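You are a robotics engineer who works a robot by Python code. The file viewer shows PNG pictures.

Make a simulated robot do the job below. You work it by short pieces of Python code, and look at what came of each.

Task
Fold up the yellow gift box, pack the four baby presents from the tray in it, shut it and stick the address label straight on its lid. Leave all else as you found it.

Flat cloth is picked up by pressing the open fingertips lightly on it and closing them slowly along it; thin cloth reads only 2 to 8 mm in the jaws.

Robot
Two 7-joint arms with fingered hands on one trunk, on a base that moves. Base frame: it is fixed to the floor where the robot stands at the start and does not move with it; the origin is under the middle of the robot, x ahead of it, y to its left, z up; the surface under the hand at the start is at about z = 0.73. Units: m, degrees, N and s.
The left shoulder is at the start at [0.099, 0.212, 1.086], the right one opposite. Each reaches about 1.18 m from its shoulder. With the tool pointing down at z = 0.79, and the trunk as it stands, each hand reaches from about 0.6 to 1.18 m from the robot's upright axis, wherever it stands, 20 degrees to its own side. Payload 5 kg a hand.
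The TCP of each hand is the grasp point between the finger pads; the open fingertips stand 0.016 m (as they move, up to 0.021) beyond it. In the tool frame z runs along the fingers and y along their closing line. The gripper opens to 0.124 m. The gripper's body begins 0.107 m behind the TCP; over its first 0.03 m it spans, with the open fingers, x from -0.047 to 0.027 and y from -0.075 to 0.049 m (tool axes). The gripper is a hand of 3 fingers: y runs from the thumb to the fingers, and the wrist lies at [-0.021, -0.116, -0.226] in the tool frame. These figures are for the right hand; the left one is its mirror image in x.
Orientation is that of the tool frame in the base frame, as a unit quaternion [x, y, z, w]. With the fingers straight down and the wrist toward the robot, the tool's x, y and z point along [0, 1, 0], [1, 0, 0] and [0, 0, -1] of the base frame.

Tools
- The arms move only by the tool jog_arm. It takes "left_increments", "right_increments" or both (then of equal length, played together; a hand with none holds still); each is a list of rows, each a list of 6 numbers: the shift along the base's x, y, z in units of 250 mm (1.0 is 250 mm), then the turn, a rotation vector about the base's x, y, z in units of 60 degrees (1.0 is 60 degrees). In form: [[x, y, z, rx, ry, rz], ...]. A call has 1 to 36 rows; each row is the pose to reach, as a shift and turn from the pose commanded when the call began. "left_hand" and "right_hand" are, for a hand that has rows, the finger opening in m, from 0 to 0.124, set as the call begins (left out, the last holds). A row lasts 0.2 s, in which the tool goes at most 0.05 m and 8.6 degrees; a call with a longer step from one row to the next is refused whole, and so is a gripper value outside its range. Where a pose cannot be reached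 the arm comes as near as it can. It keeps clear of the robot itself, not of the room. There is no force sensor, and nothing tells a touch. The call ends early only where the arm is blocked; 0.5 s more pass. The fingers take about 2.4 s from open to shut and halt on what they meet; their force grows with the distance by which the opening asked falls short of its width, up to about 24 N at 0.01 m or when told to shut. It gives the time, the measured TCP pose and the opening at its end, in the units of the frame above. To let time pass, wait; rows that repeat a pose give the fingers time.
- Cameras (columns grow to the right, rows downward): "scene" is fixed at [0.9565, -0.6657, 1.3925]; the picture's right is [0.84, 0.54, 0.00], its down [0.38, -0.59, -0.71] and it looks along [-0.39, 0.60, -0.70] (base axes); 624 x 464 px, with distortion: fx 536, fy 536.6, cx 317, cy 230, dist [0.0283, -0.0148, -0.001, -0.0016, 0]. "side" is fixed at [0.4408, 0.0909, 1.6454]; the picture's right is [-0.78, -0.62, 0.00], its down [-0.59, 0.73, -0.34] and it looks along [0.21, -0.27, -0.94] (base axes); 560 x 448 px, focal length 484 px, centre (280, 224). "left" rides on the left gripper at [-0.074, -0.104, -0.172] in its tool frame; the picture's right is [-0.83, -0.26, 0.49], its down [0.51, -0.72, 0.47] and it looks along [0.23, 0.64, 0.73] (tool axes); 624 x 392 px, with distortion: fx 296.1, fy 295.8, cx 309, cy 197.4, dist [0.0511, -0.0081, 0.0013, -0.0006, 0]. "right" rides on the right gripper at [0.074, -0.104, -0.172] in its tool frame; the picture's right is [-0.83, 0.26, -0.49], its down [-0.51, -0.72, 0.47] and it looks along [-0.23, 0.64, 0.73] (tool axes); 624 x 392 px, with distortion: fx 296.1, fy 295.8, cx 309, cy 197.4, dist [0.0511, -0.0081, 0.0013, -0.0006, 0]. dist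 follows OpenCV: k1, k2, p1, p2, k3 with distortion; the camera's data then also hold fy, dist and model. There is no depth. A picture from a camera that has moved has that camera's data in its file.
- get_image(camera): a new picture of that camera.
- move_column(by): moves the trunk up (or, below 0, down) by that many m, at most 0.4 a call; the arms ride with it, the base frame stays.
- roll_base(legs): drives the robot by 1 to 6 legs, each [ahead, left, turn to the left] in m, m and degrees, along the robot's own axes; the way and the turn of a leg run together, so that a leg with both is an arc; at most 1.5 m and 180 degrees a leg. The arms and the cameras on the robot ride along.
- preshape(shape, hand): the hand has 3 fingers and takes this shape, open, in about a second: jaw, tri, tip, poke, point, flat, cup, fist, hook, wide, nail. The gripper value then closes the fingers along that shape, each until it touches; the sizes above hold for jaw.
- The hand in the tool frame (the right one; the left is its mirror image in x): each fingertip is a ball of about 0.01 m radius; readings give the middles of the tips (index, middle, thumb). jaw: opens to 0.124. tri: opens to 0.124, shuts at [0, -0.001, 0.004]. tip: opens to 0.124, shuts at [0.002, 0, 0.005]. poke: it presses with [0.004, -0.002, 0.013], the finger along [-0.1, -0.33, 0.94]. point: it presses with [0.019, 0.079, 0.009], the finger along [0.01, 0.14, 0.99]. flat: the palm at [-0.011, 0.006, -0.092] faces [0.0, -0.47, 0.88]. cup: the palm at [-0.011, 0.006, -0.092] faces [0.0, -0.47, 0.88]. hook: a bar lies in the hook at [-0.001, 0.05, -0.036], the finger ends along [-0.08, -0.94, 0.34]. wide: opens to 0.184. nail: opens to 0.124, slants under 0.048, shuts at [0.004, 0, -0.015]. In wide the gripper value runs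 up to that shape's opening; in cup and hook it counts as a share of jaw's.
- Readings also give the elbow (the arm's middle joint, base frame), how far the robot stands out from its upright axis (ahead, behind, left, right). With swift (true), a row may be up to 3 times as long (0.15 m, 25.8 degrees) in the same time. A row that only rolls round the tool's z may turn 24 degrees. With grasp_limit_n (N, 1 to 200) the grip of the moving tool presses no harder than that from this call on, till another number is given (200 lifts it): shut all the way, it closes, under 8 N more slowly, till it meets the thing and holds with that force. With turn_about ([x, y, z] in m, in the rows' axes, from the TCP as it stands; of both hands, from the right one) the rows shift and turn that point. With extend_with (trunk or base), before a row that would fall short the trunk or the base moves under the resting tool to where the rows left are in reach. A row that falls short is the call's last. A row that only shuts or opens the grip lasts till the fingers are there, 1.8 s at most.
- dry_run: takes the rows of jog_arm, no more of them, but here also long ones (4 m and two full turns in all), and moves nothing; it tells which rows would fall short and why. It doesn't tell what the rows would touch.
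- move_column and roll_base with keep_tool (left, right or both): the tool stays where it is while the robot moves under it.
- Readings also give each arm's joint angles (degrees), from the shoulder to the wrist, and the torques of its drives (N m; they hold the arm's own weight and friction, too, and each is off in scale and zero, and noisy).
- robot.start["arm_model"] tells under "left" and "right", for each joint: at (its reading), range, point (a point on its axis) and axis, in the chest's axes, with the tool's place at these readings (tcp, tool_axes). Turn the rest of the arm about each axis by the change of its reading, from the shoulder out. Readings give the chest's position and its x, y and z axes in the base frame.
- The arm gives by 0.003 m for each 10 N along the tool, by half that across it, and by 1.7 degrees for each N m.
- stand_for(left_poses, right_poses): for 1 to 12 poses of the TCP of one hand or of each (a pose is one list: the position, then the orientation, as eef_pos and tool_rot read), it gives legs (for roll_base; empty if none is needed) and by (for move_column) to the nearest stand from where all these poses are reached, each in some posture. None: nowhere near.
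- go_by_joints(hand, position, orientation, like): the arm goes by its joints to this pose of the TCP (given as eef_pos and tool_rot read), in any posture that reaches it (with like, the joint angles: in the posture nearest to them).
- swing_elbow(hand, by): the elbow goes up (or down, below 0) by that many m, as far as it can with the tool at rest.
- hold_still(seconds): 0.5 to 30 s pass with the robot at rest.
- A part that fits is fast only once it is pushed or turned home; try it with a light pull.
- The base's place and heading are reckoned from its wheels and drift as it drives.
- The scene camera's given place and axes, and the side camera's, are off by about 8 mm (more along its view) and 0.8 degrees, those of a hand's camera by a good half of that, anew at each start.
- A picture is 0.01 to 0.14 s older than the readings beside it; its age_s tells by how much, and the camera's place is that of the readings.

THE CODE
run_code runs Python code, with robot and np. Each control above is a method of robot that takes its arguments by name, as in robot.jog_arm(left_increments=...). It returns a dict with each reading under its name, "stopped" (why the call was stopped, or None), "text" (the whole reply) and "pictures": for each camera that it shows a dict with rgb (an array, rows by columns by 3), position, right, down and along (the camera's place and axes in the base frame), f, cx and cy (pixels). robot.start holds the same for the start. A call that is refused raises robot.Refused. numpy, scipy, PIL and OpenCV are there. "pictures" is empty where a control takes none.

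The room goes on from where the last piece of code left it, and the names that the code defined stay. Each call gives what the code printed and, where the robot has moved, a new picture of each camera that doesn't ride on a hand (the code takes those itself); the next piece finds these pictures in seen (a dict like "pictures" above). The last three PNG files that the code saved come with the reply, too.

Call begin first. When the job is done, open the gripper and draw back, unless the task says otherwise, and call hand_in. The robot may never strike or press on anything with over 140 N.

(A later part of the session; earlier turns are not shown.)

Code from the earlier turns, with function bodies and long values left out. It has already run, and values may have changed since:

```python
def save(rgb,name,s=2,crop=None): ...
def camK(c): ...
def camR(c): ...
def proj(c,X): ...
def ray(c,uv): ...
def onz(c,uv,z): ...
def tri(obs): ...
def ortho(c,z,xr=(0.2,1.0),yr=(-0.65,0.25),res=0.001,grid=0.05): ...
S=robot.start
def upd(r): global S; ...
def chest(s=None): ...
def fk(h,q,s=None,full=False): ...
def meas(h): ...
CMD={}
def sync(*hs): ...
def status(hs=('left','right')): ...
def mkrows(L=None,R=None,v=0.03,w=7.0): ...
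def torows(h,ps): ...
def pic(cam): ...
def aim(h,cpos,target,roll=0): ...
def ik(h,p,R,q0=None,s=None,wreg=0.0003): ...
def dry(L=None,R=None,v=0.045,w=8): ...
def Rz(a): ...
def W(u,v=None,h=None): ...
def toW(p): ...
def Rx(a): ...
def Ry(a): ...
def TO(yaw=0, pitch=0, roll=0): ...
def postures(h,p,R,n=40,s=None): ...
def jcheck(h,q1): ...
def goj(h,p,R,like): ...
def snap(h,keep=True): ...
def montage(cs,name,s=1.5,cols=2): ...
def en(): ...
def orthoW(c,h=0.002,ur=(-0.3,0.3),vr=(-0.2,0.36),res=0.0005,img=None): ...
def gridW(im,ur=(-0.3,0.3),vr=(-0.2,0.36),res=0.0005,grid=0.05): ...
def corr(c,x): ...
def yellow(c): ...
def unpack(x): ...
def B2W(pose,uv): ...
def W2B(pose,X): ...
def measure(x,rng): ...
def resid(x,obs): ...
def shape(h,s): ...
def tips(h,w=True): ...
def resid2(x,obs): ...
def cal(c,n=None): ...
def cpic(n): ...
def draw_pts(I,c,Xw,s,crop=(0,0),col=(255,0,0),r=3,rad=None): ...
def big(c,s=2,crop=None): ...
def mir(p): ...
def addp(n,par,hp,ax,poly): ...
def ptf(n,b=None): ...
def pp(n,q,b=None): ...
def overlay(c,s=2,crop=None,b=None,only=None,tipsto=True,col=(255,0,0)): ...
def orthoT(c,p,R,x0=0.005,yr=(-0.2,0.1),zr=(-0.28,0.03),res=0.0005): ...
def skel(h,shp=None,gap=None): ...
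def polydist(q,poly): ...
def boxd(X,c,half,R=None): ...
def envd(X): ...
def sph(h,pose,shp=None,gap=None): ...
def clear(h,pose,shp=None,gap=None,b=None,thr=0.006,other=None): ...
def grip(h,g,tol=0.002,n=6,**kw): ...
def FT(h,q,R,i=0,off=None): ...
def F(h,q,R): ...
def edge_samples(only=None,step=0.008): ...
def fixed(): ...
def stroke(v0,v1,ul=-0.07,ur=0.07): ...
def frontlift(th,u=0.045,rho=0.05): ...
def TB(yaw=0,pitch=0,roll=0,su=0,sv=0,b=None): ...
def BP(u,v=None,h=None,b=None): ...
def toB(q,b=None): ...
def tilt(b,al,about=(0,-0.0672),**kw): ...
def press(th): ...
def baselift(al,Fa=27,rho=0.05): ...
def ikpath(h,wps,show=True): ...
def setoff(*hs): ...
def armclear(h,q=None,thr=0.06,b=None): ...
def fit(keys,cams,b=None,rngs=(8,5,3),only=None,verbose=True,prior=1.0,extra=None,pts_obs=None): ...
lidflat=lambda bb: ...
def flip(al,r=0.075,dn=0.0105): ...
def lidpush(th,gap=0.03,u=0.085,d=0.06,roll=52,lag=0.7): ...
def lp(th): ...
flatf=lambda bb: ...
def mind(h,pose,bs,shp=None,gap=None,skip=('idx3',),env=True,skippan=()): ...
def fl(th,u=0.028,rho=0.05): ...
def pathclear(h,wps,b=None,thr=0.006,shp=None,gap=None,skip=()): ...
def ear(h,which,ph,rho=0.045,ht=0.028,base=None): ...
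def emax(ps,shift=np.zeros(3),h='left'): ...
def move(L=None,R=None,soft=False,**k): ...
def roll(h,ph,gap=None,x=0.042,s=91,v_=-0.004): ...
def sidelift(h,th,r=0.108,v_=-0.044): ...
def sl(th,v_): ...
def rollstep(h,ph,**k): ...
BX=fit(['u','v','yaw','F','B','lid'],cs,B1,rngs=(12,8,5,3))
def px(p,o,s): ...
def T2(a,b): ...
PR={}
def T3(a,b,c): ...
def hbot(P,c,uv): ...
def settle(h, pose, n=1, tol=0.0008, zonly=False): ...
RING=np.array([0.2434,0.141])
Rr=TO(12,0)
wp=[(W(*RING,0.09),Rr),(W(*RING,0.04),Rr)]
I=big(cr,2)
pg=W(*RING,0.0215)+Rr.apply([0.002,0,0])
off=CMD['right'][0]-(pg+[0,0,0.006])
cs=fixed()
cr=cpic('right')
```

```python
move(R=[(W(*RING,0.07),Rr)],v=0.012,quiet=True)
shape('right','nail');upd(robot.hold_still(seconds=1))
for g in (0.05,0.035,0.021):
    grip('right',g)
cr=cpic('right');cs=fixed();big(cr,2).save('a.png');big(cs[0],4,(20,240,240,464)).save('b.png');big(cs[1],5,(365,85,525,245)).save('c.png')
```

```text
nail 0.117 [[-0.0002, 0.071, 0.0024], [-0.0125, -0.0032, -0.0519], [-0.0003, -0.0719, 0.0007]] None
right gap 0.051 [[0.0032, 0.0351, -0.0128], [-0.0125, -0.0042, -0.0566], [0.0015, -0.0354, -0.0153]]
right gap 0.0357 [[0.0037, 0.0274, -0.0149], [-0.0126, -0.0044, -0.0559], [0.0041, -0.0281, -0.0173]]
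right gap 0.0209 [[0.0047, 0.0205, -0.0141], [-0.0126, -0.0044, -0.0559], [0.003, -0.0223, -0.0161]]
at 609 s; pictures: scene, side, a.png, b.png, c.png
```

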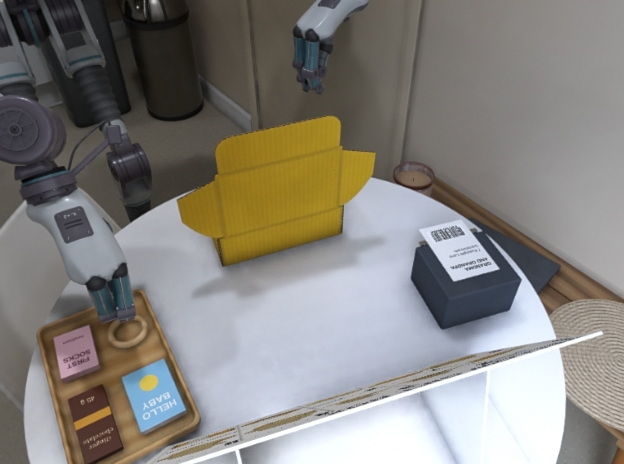

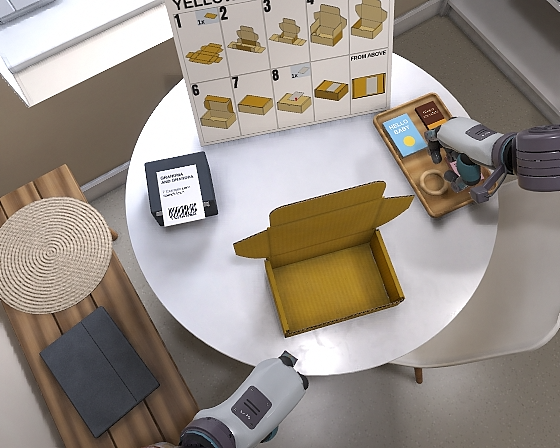

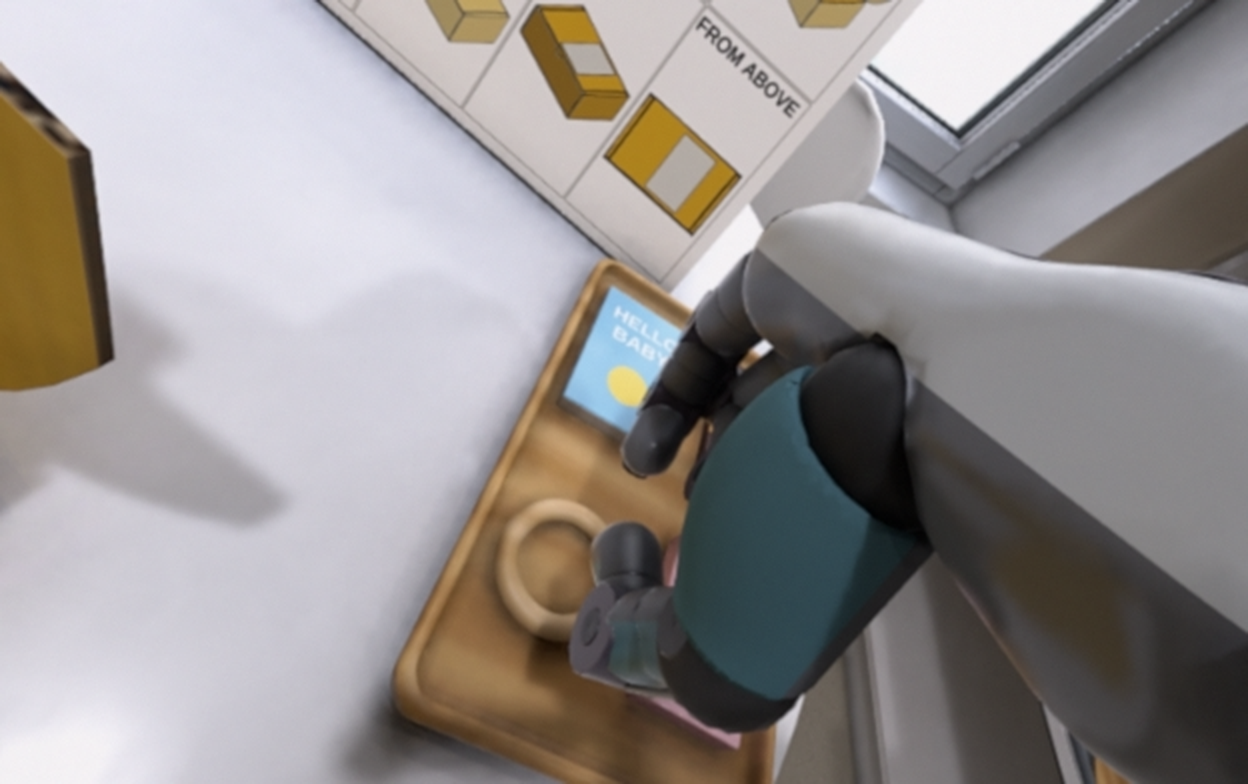

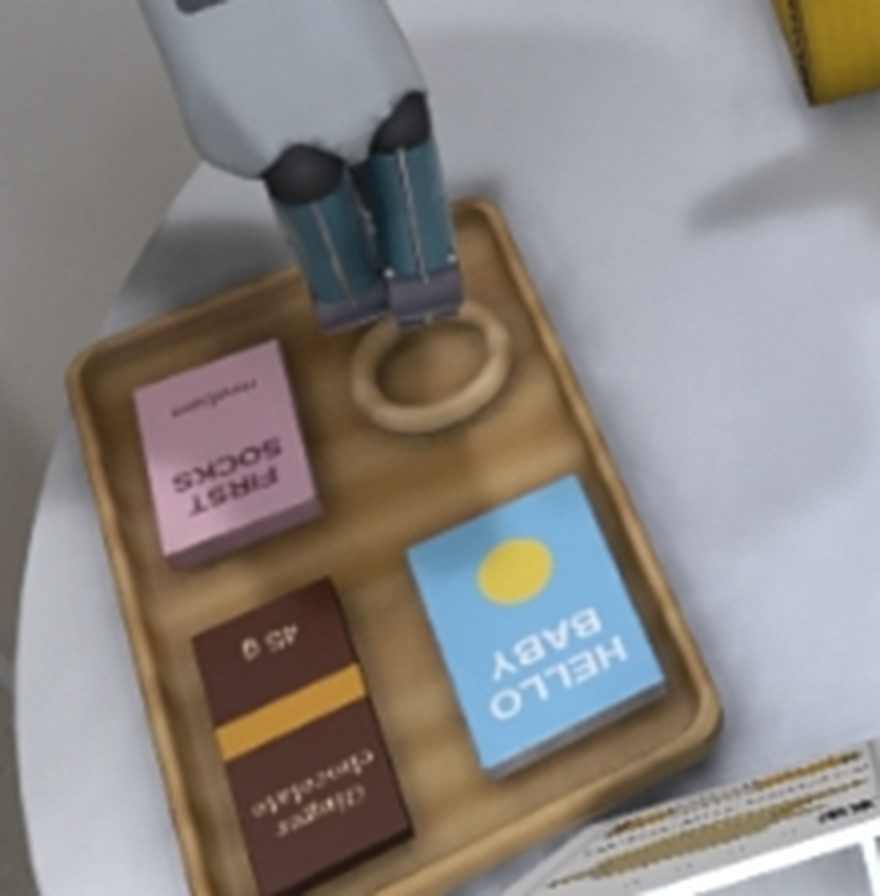

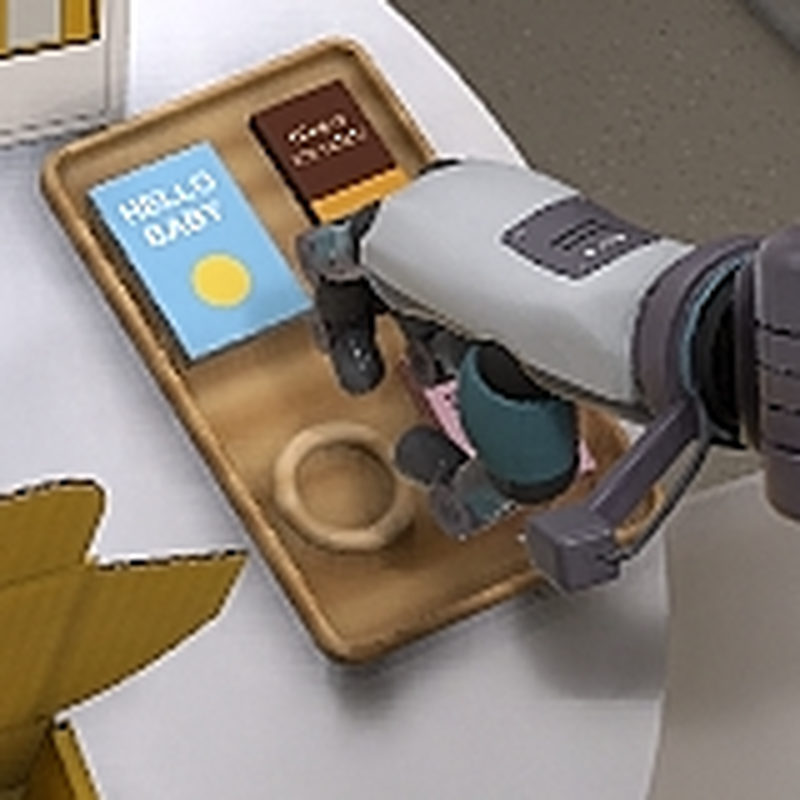

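```python
r=tri([(cs[0],px((430,366),(20,240),4)),(cs[1],px((343,485),(365,85),5)),(cr,px((557,567),(0,0),2))]);print(toW(r[0]),r[1])
RING=toW(r[0])[:2]
pt=W(*RING,0)+Rr.apply([0,-0.0235,0])-Rr.apply([0.004,-0.001,0])
move(R=[(pt+[0,0,0.03],Rr)],v=0.012,quiet=True)
move(R=[(pt+[0,0,0.014],Rr)],v=0.005,quiet=True);settle('right',(pt+[0,0,0.014],Rr))
off=CMD['right'][0]-(pt+[0,0,0.014])
cr=cpic('right');big(cr,4,(200,180,400,380)).save('a.png')
for dz in (0.008,0.005,0.0035,0.002,0.0005,-0.001):
    move(R=[(pt+off+[0,0,dz],Rr)],v=0.002,quiet=True,hold=1);e=meas('right')[0][2]-CMD['right'][0][2];print(dz,toW(meas('right')[0]).round(4),round(e*1000,1),S['right_fingertips'])
    if toW(meas('right')[0])[2]-dz>0.0012: break
cr=cpic('right');big(cr,4,(200,180,400,380)).save('b.png')
```

```text
[0.2446 0.1413 0.01  ] [0.00033558369755649935, 0.001531124454414213, 0.001438541603033284]
right at [0.2527 0.1218 0.0137] target [0.2532 0.1201 0.014 ]
0.008 [0.2536 0.1207 0.0082] 0.6 [[0.0057, 0.0206, -0.014], [-0.0131, -0.0041, -0.0557], [0.003, -0.0223, -0.0161]]
0.005 [0.2522 0.1208 0.0053] 0.7 [[0.0049, 0.0207, -0.0143], [-0.0131, -0.0041, -0.0557], [0.003, -0.0223, -0.0161]]
0.0035 [0.2523 0.1208 0.005 ] 1.9 [[0.0049, 0.0207, -0.0143], [-0.0131, -0.0041, -0.0557], [0.003, -0.0223, -0.0161]]
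at 614 s; pictures: scene, side, a.png, b.png
```

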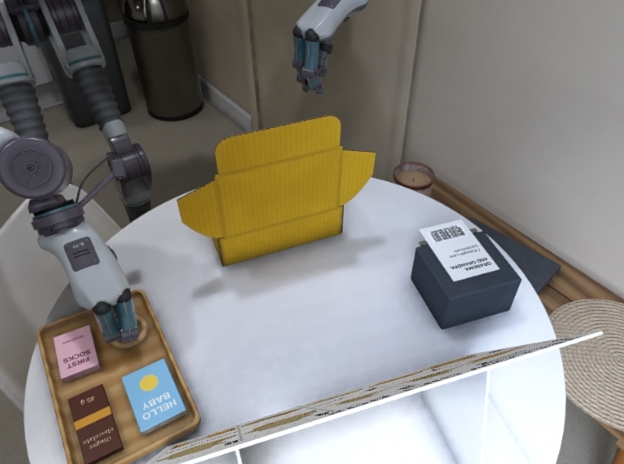

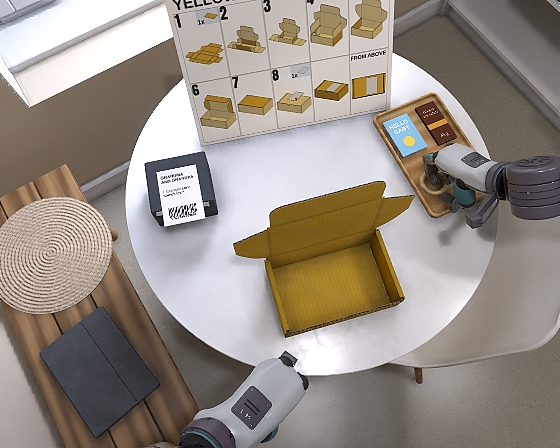

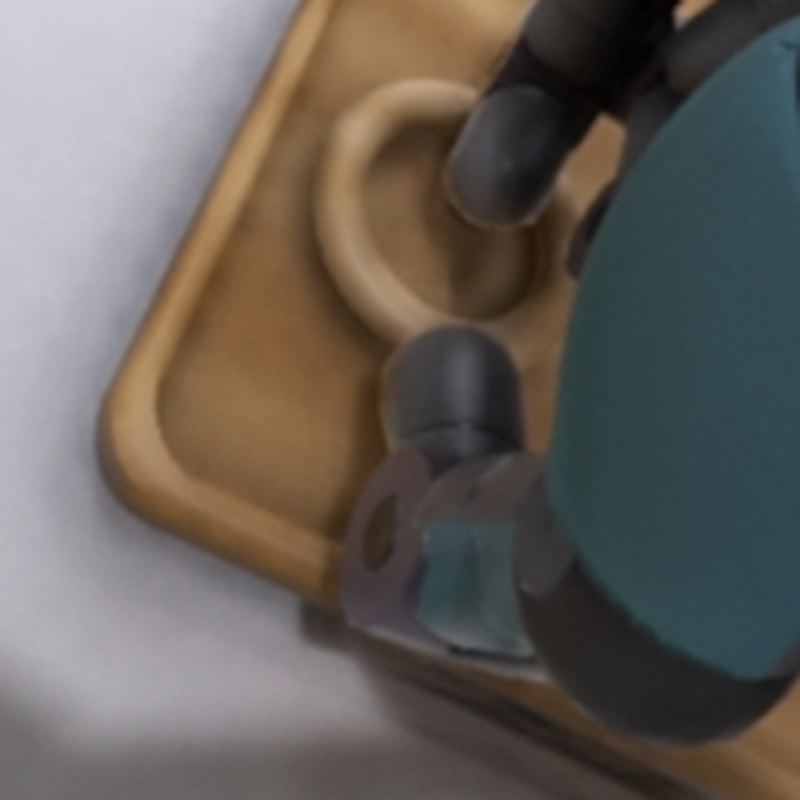

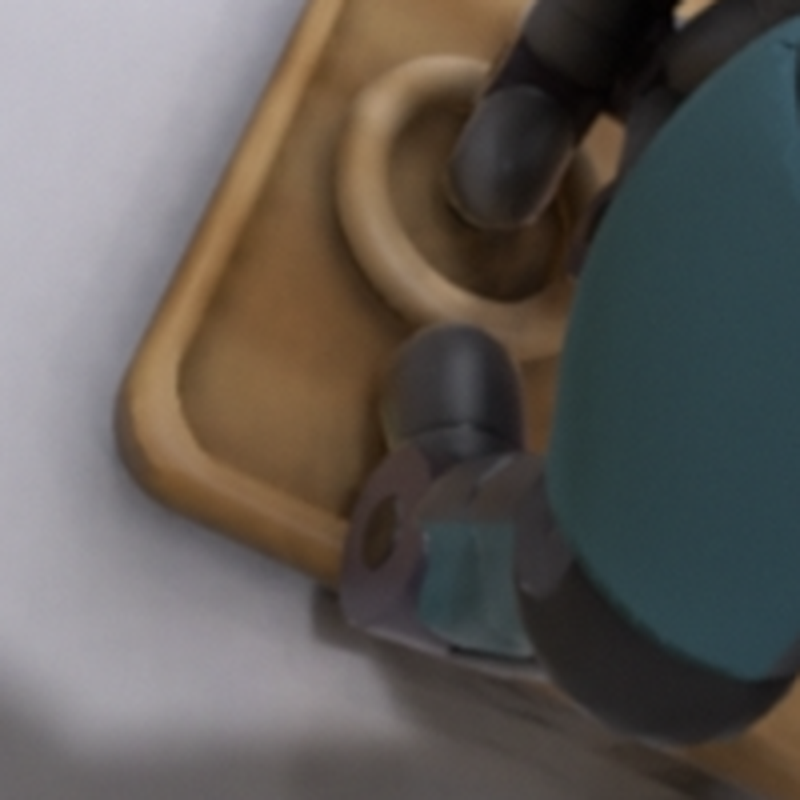

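```python
grip('right',0.0,grasp_limit_n=5)
move(R=[(pt+off+[0,0,0.035],Rr)],v=0.008)
print(S['right_fingertips'])
cr=cpic('right');cs=fixed()
big(cr,4,(200,180,400,380)).save('a.png');big(cs[1],5,(365,85,525,245)).save('b.png');big(cs[0],4,(20,240,240,464)).save('c.png')
```

```text
right gap 0.0017 [[0.0066, 0.0083, -0.0139], [-0.0129, -0.0037, -0.0656], [0.0029, -0.0157, -0.0169]]
right p [ 0.4434 -0.4276  0.7645] err mm [-1.2 -0.7 -0.1] rot err [ 0.2 -0.1  0.1] gap 0.0016 nail q [113.9, 28.6, -114.4, 86.9, 45.9, -50.8, 83.1] elb [-0.0163, -0.5819, 1.1866]
[[0.0066, 0.0083, -0.0139], [-0.0132, -0.0026, -0.0692], [0.0029, -0.0157, -0.0169]]
at 618 s; pictures: scene, side, a.png, b.png, c.png
```

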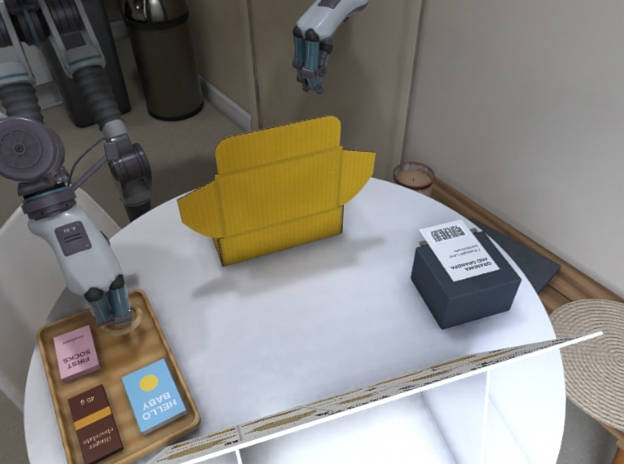

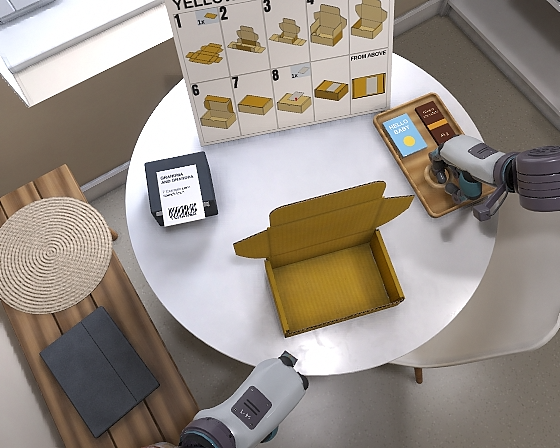

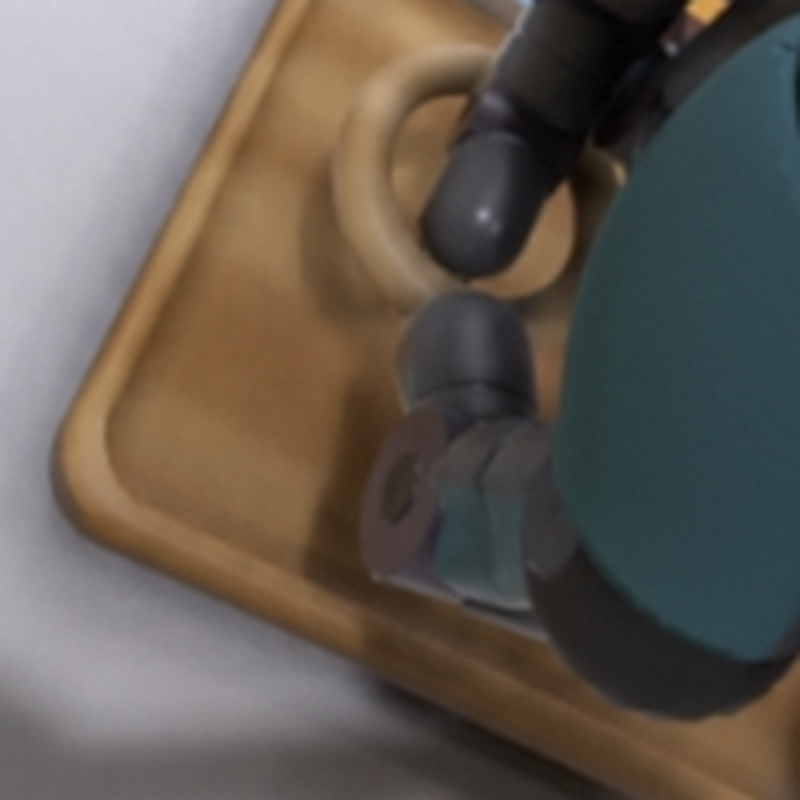

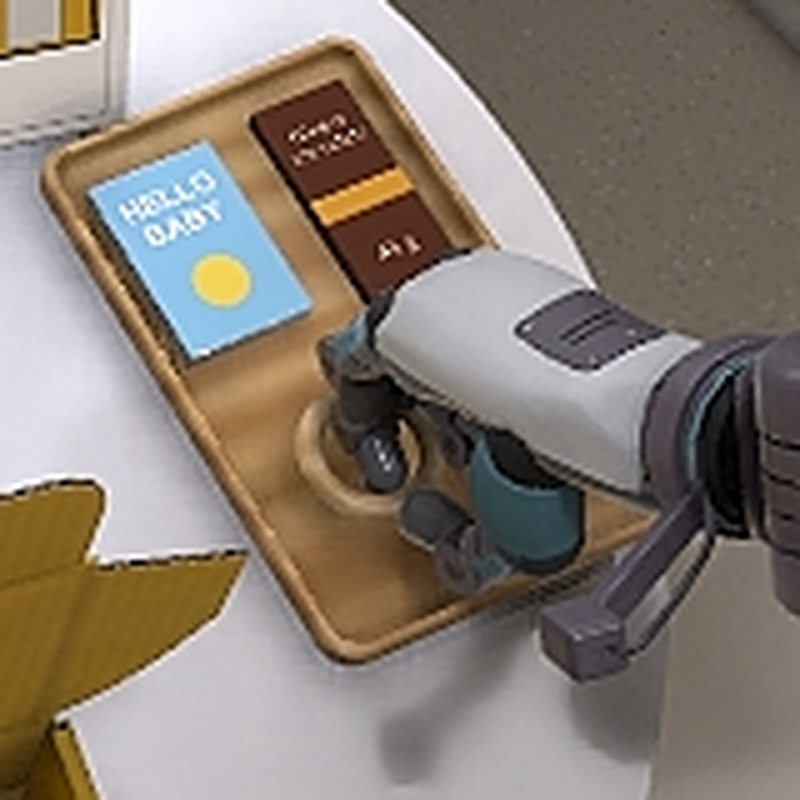

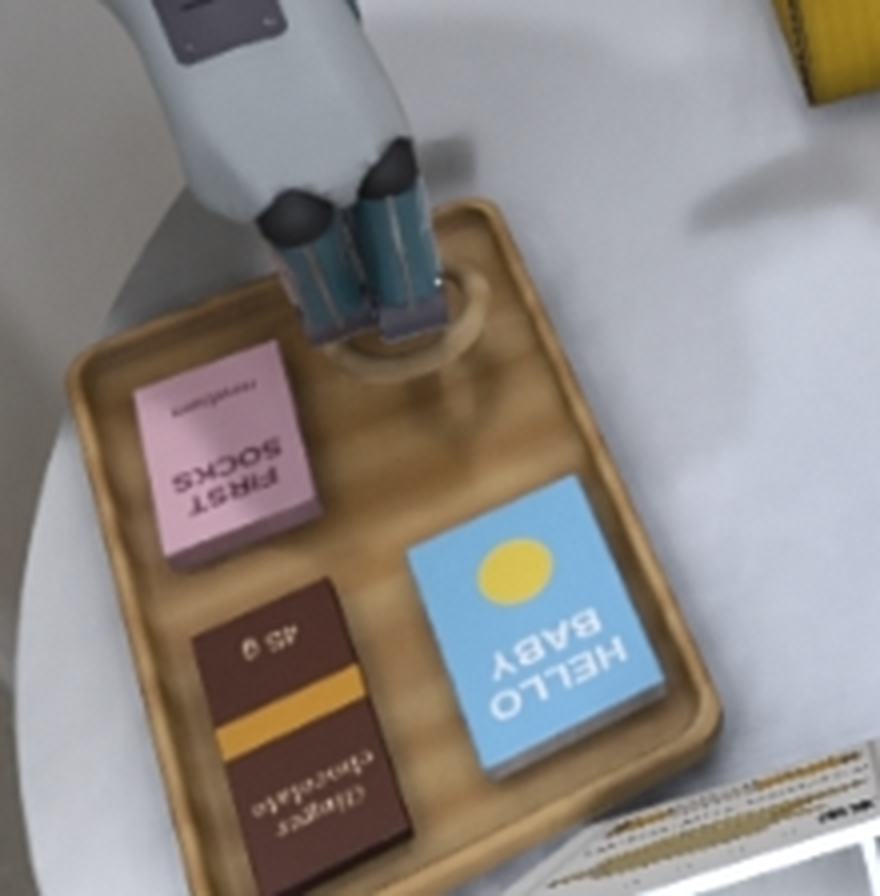

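```python
wp=[(W(0.25,0.11,0.09),Rr),(W(0.21,-0.02,0.10),TO(15,0)),(W(BP(0.06,0.0,0.10)),TB(5,0)),(W(BP(0.06,0.0,0.03)),TB(5,0))]
pc=pathclear('right',wp,shp='jaw',gap=0.07,thr=0.012);print(pc);ikpath('right',wp)
move(R=wp[:3],v=0.02,w=4,quiet=True);settle('right',wp[2])
cr=cpic('right');cs=fixed()
big(cr,2).save('a.png');overlay(cs[1],4,(220,160,480,350)).save('b.png')
```

```text
{'tray': ('mid3', 6.8, 0.0), 'F': ('thb3', 11.2, 0.98), 'B': ('mid3', 11.2, 0.98)}
   [ 118.   30. -113.   92.   49.  -54.   82.] 0.0 0.0 [ 0.67 -0.15  0.49] {}
   [ 118.   30. -113.  109.   43.  -65.   93.] 0.0 0.0 [ 0.67 -0.15  0.49] {}
   [ 115.    9. -109.   90.   48.  -72.   98.] 0.0 0.0 [ 0.5  -0.14  0.47] {}
   [ 110.    7. -111.   86.   44.  -69.  100.] 0.0 0.0 [ 0.49 -0.14  0.43] {}
right at [ 0.0413 -0.0216  0.1007] target [ 0.0406 -0.0214  0.1   ]
at 622 s; pictures: scene, side, a.png, b.png
```

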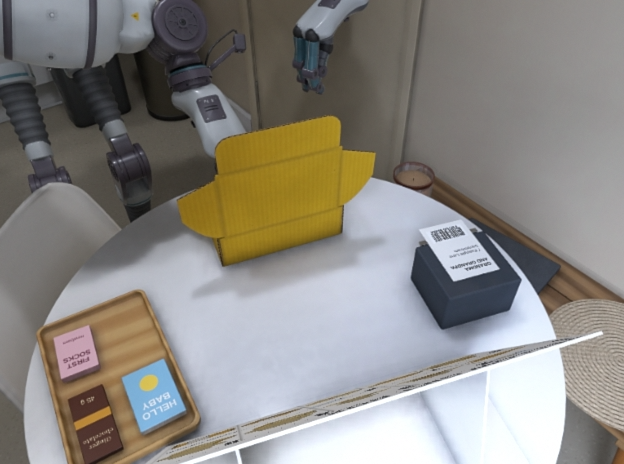

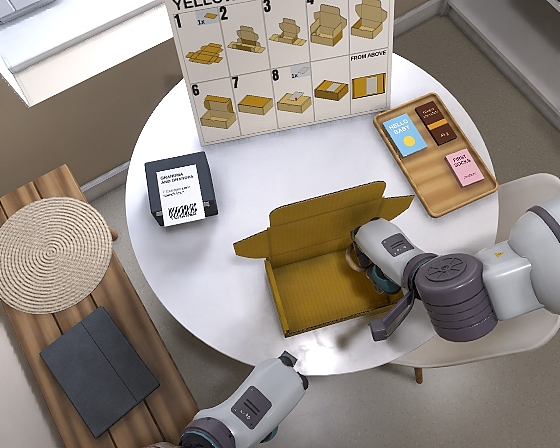

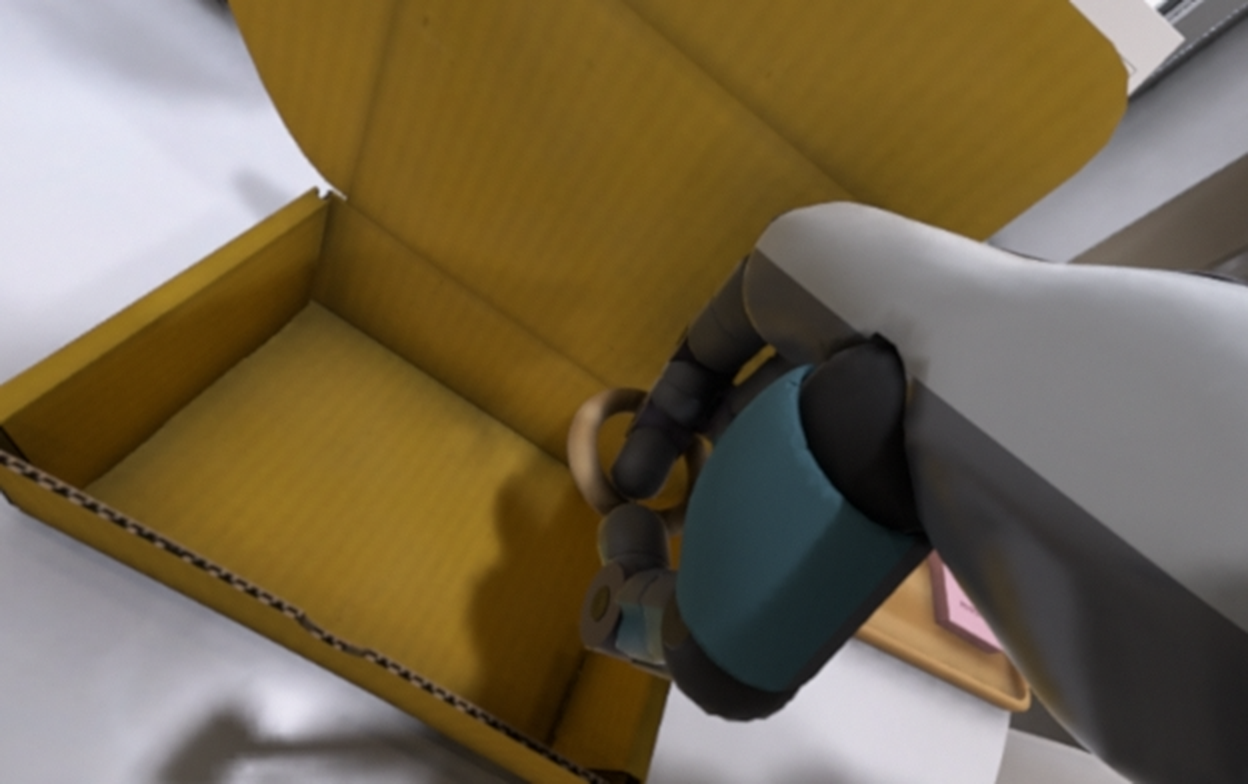

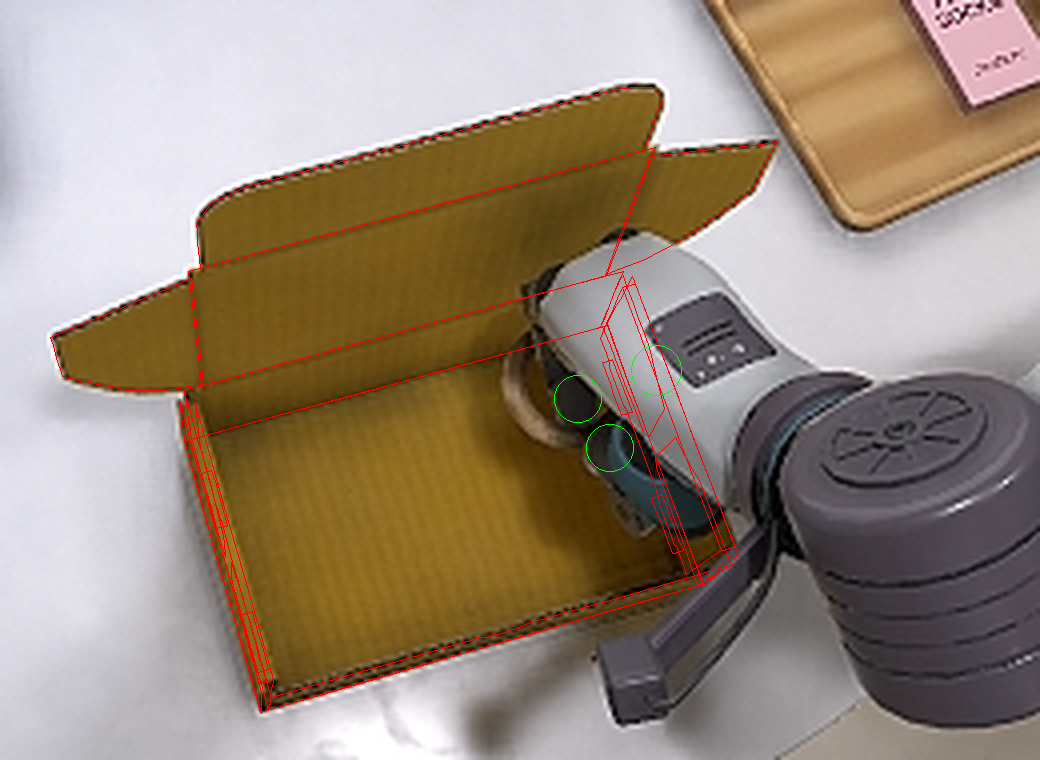

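```python
off=CMD['right'][0]-wp[2][0]
Rp=TB(5,0)
move(R=[(W(BP(0.06,0.002,0.02))+off,Rp)],v=0.01,quiet=True)
move(R=[(W(BP(0.06,0.002,0.004))+off,Rp)],v=0.004,hold=1)
print(toB(toW(meas('right')[0])))
grip('right',0.018,grasp_limit_n=200)
cr=cpic('right');big(cr,2).save('a.png')
move(R=[(W(BP(0.06,0.002,0.02))+off,Rp)],v=0.004,quiet=True)
move(R=[(W(BP(0.06,-0.002,0.10)),Rp),(W(0.21,-0.02,0.11),TO(15,0))],v=0.02,quiet=True)
shape('right','jaw');upd(robot.hold_still(seconds=1))
cs=fixed();BX=fit(['u','v','yaw','F','B','lid'],cs,BX)
overlay(cs[1],4,(220,160,480,350)).save('b.png')
```

```text
right p [ 0.464  -0.1741  0.733 ] err mm [-0.6 -0.3  1.2] rot err [ 0.2 -0.1  0.1] gap 0.0015 nail q [108.9, 6.7, -113.0, 84.4, 42.4, -67.1, 101.4] elb [0.0896, -0.4397, 1.146]
[0.0618 0.0027 0.003 ]
right gap 0.0195 [[0.0053, 0.0191, -0.0154], [-0.0127, -0.0043, -0.0569], [0.0034, -0.0218, -0.0152]]
jaw 0.1148 [[0.0073, 0.0702, 0.0038], [-0.0159, 0.0667, 0.0061], [0.0009, -0.069, 0.0027]] None
{'u': -0.0191, 'v': -0.0259, 'yaw': 2.9, 'F': 87.0, 'B': 86.5, 'lid': -0.1} [154, 188] med 0.35
at 634 s; pictures: scene, side, a.png, b.png
```

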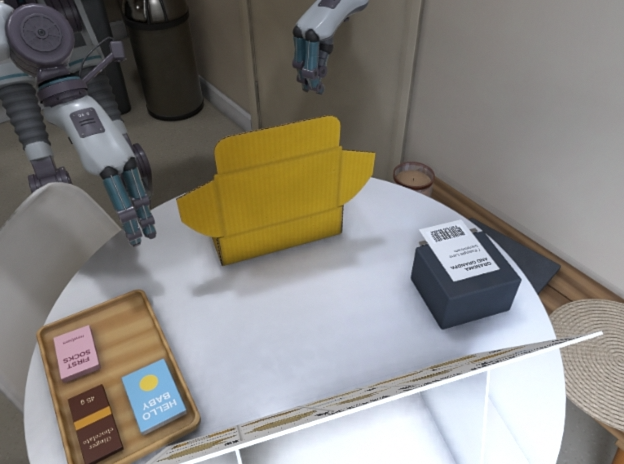

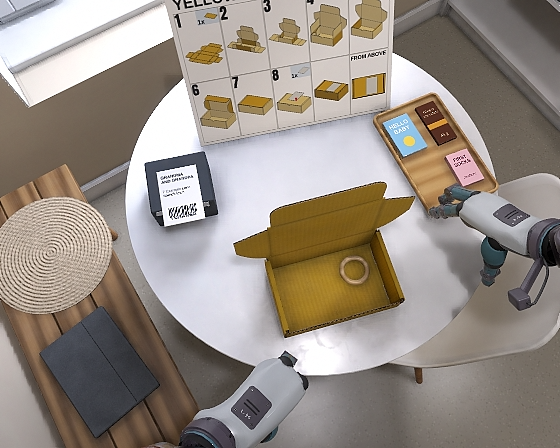

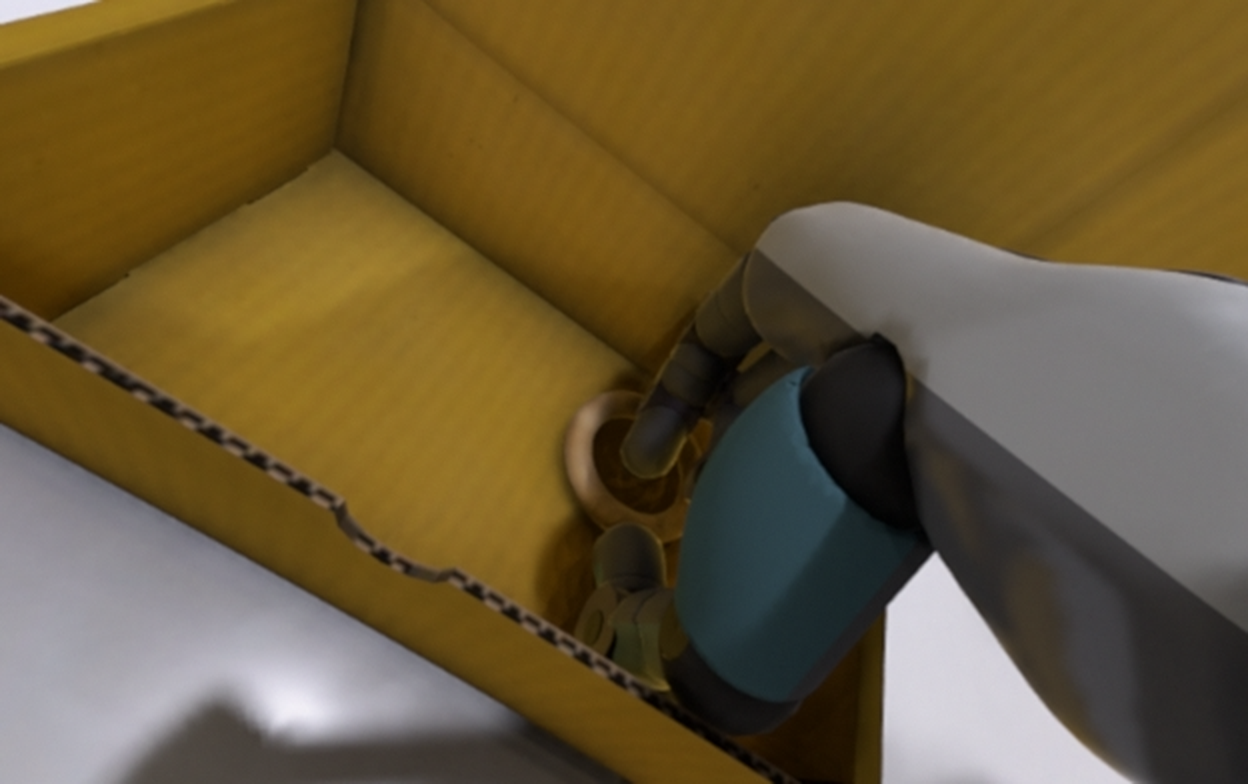

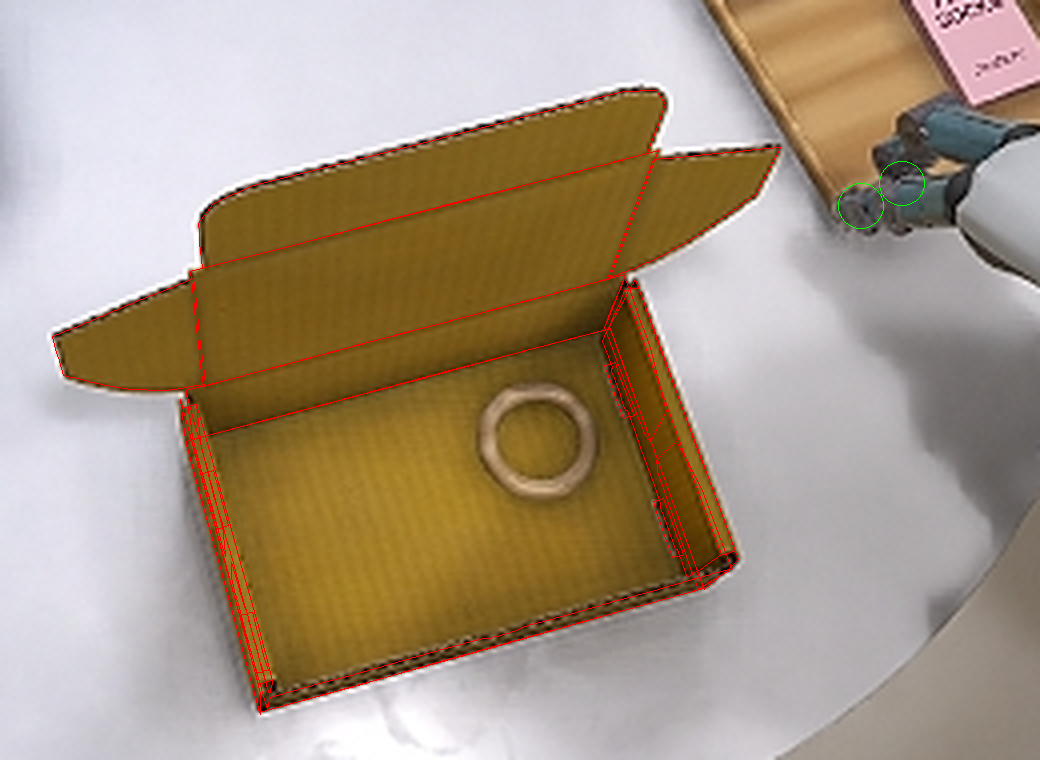

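```python
def pickpose(k,dy=0,dx=0.002,h=0.0215):
    R=TO(PR[k]['yaw'],0);c=PR[k]['c']
    return W(c[0],c[1],h)+R.apply([dx,dy,0]),R
def outline(k):
    c=PR[k]['c'];R=Rz(PR[k]['yaw']);return np.array([c+R.apply([a*PR[k]['w']/2,b*PR[k]['l']/2,0]) for a,b in((-1,-1),(1,-1),(1,1),(-1,1))])
PR['book']['c'][2]=0.015;PR['choc']['c'][2]=0.0145;PR['socks']['c'][2]=0.017
pg,Rg=pickpose('book',dy=-0.006)
up=np.array([0,0,1.])
wp=[(W(0.24,0.12,0.11),Rg),(pg+up*0.07,Rg),(pg+up*0.018,Rg)]
print(pathclear('right',wp,gap=0.1,thr=0.015));ikpath('right',wp)
grip('right',0.1)
move(R=wp[:2],v=0.025,quiet=True);move(R=wp[2:],v=0.01,quiet=True);settle('right',wp[2]);off=CMD['right'][0]-wp[2][0]
cr=cpic('right');cs=fixed()
I=big(cr,2);draw_pts(I,cr,outline('book'),2,np.zeros(2),col=(255,0,0),rad=0.002);I.save('a.png')
big(cs[0],5,(60,300,240,464)).save('b.png');big(cs[1],6,(365,85,505,205)).save('c.png')
```

```text
{'tray': ('mid3', 2.5, 0.97)}
   [ 120.   29. -113.   91.   52.  -55.   80.] 0.0 0.0 [ 0.67 -0.14  0.5 ] {}
   [ 114.   18. -110.   60.   64.  -46.   59.] 0.0 0.0 [ 0.58 -0.13  0.46] {}
   [ 111.   16. -110.   57.   62.  -43.   60.] 0.0 0.0 [ 0.56 -0.14  0.43] {}
right gap 0.1002 [[0.0081, 0.059, 0.0051], [-0.0152, 0.0598, 0.0051], [0.0002, -0.0603, 0.0042]]
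right at [0.2153 0.2519 0.0394] target [0.2167 0.2529 0.0395]
at 641 s; pictures: scene, side, a.png, b.png, c.png
```

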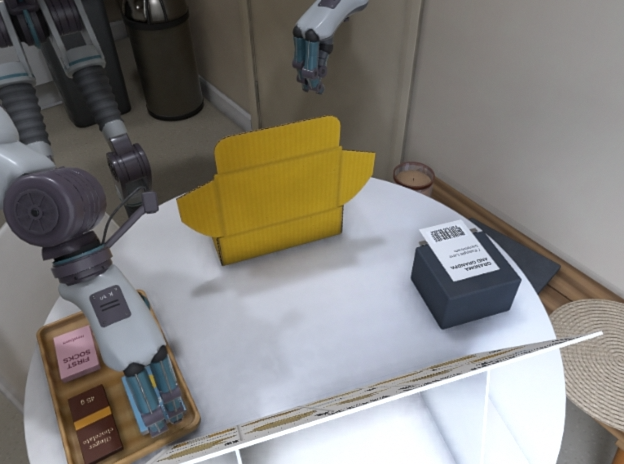

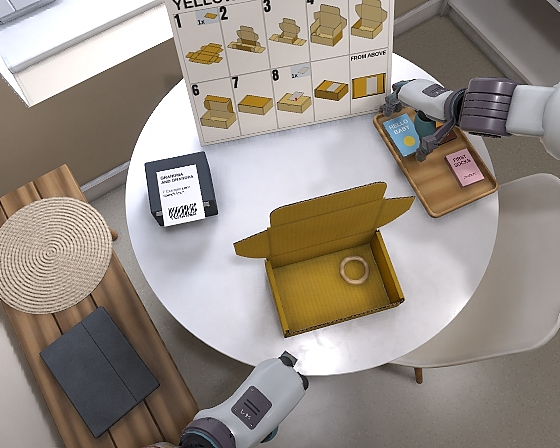

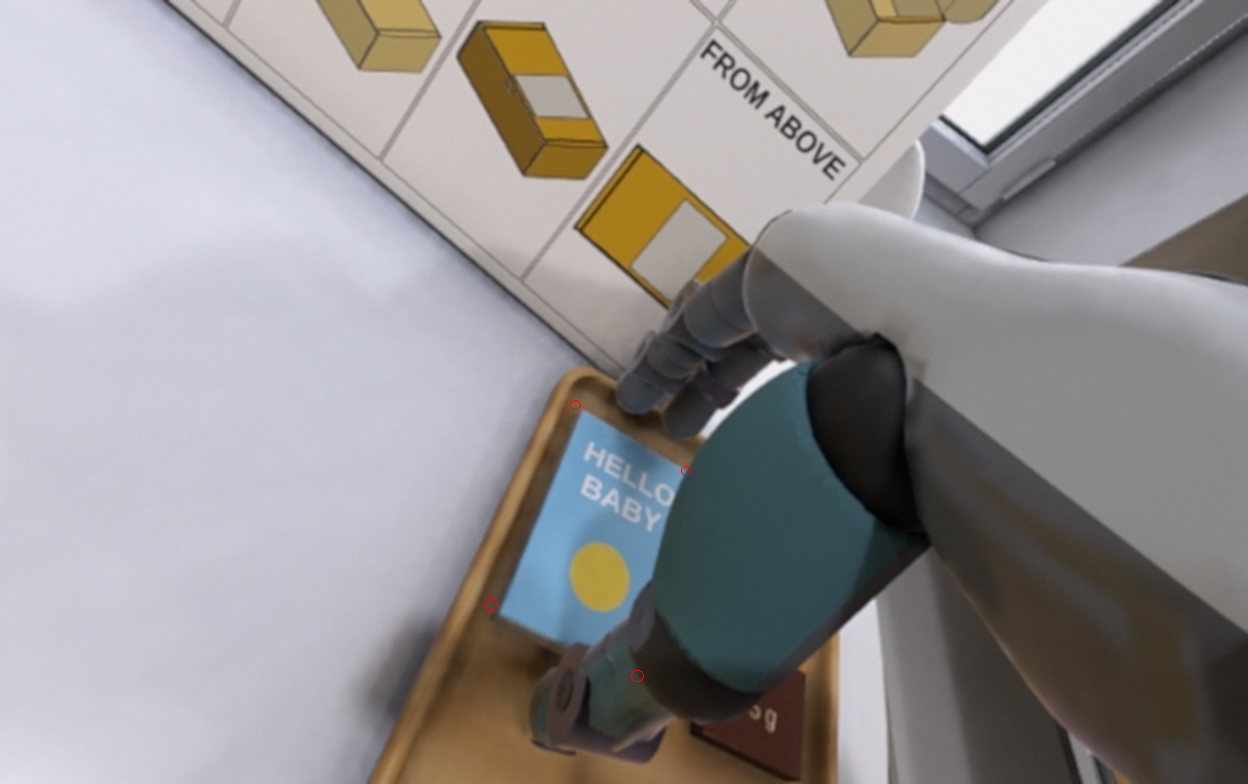

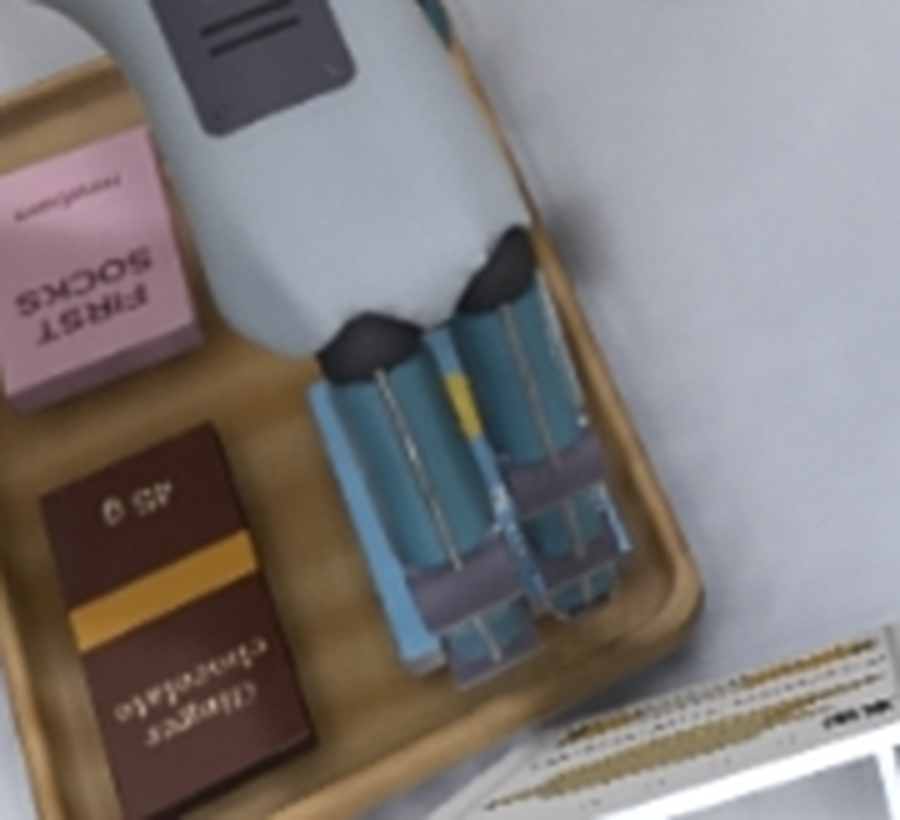

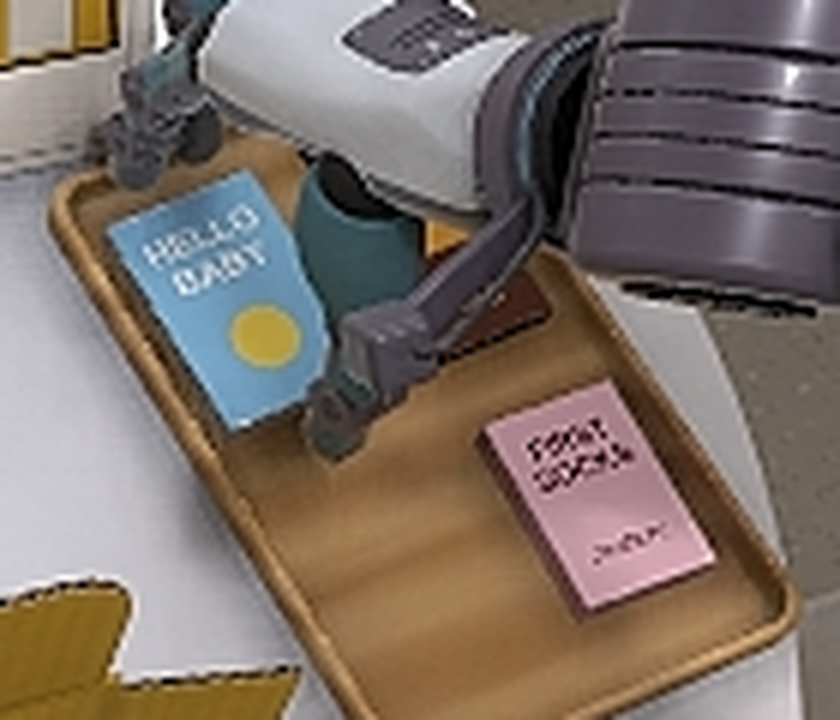

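```python
def down(h,p,R,off,dzs,thr=0.0012):
    for dz in dzs:
        move(**{'L' if h=='left' else 'R':[(p+off+up*dz,R)]},v=0.003,quiet=True,hold=1)
        m=meas(h)[0];print(round(dz,4),toW(m).round(4),round((m[2]-p[2]-dz)*1000,1))
        if m[2]-p[2]-dz>thr: return True
    return False
pg=pg+Rg.apply([-0.003,-0.001,0])
down('right',pg,Rg,off,(0.008,0.004,0.002,0,-0.0015,-0.003))
print(S['right_fingertips'])
grip('right',0.0,grasp_limit_n=6)
print(toW(meas('right')[0]))
move(R=[(CMD['right'][0]+up*0.012,Rg)],v=0.003)
print(S['right_fingertips'])
cr=cpic('right');cs=fixed()
big(cr,2).save('a.png');big(cs[1],6,(365,85,505,205)).save('c.png')
```

```text
0.008 [0.2188 0.2523 0.03  ] 0.5
0.004 [0.2194 0.2514 0.0251] -0.4
0.002 [0.2194 0.2517 0.0241] 0.6
0 [0.2185 0.2519 0.0235] 2.0
[[0.0081, 0.059, 0.0051], [-0.0152, 0.0598, 0.0051], [0.0, -0.0612, 0.0036]]
right gap 0.0844 [[0.0087, 0.0531, 0.0049], [-0.0164, 0.0532, 0.0048], [0.0009, -0.0527, 0.003]]
[0.2188 0.2519 0.0232]
right p [ 0.5683 -0.479   0.7633] err mm [-1.2  1.7  0.8] rot err [ 0.   0.2 -0.1] gap 0.0844 jaw q [110.5, 16.2, -111.3, 55.9, 62.9, -42.0, 60.2] elb [0.0511, -0.5101, 1.1582]
[[0.0087, 0.0531, 0.0049], [-0.0164, 0.0532, 0.0048], [0.0009, -0.0527, 0.003]]
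at 647 s; pictures: scene, side, a.png, c.png
```

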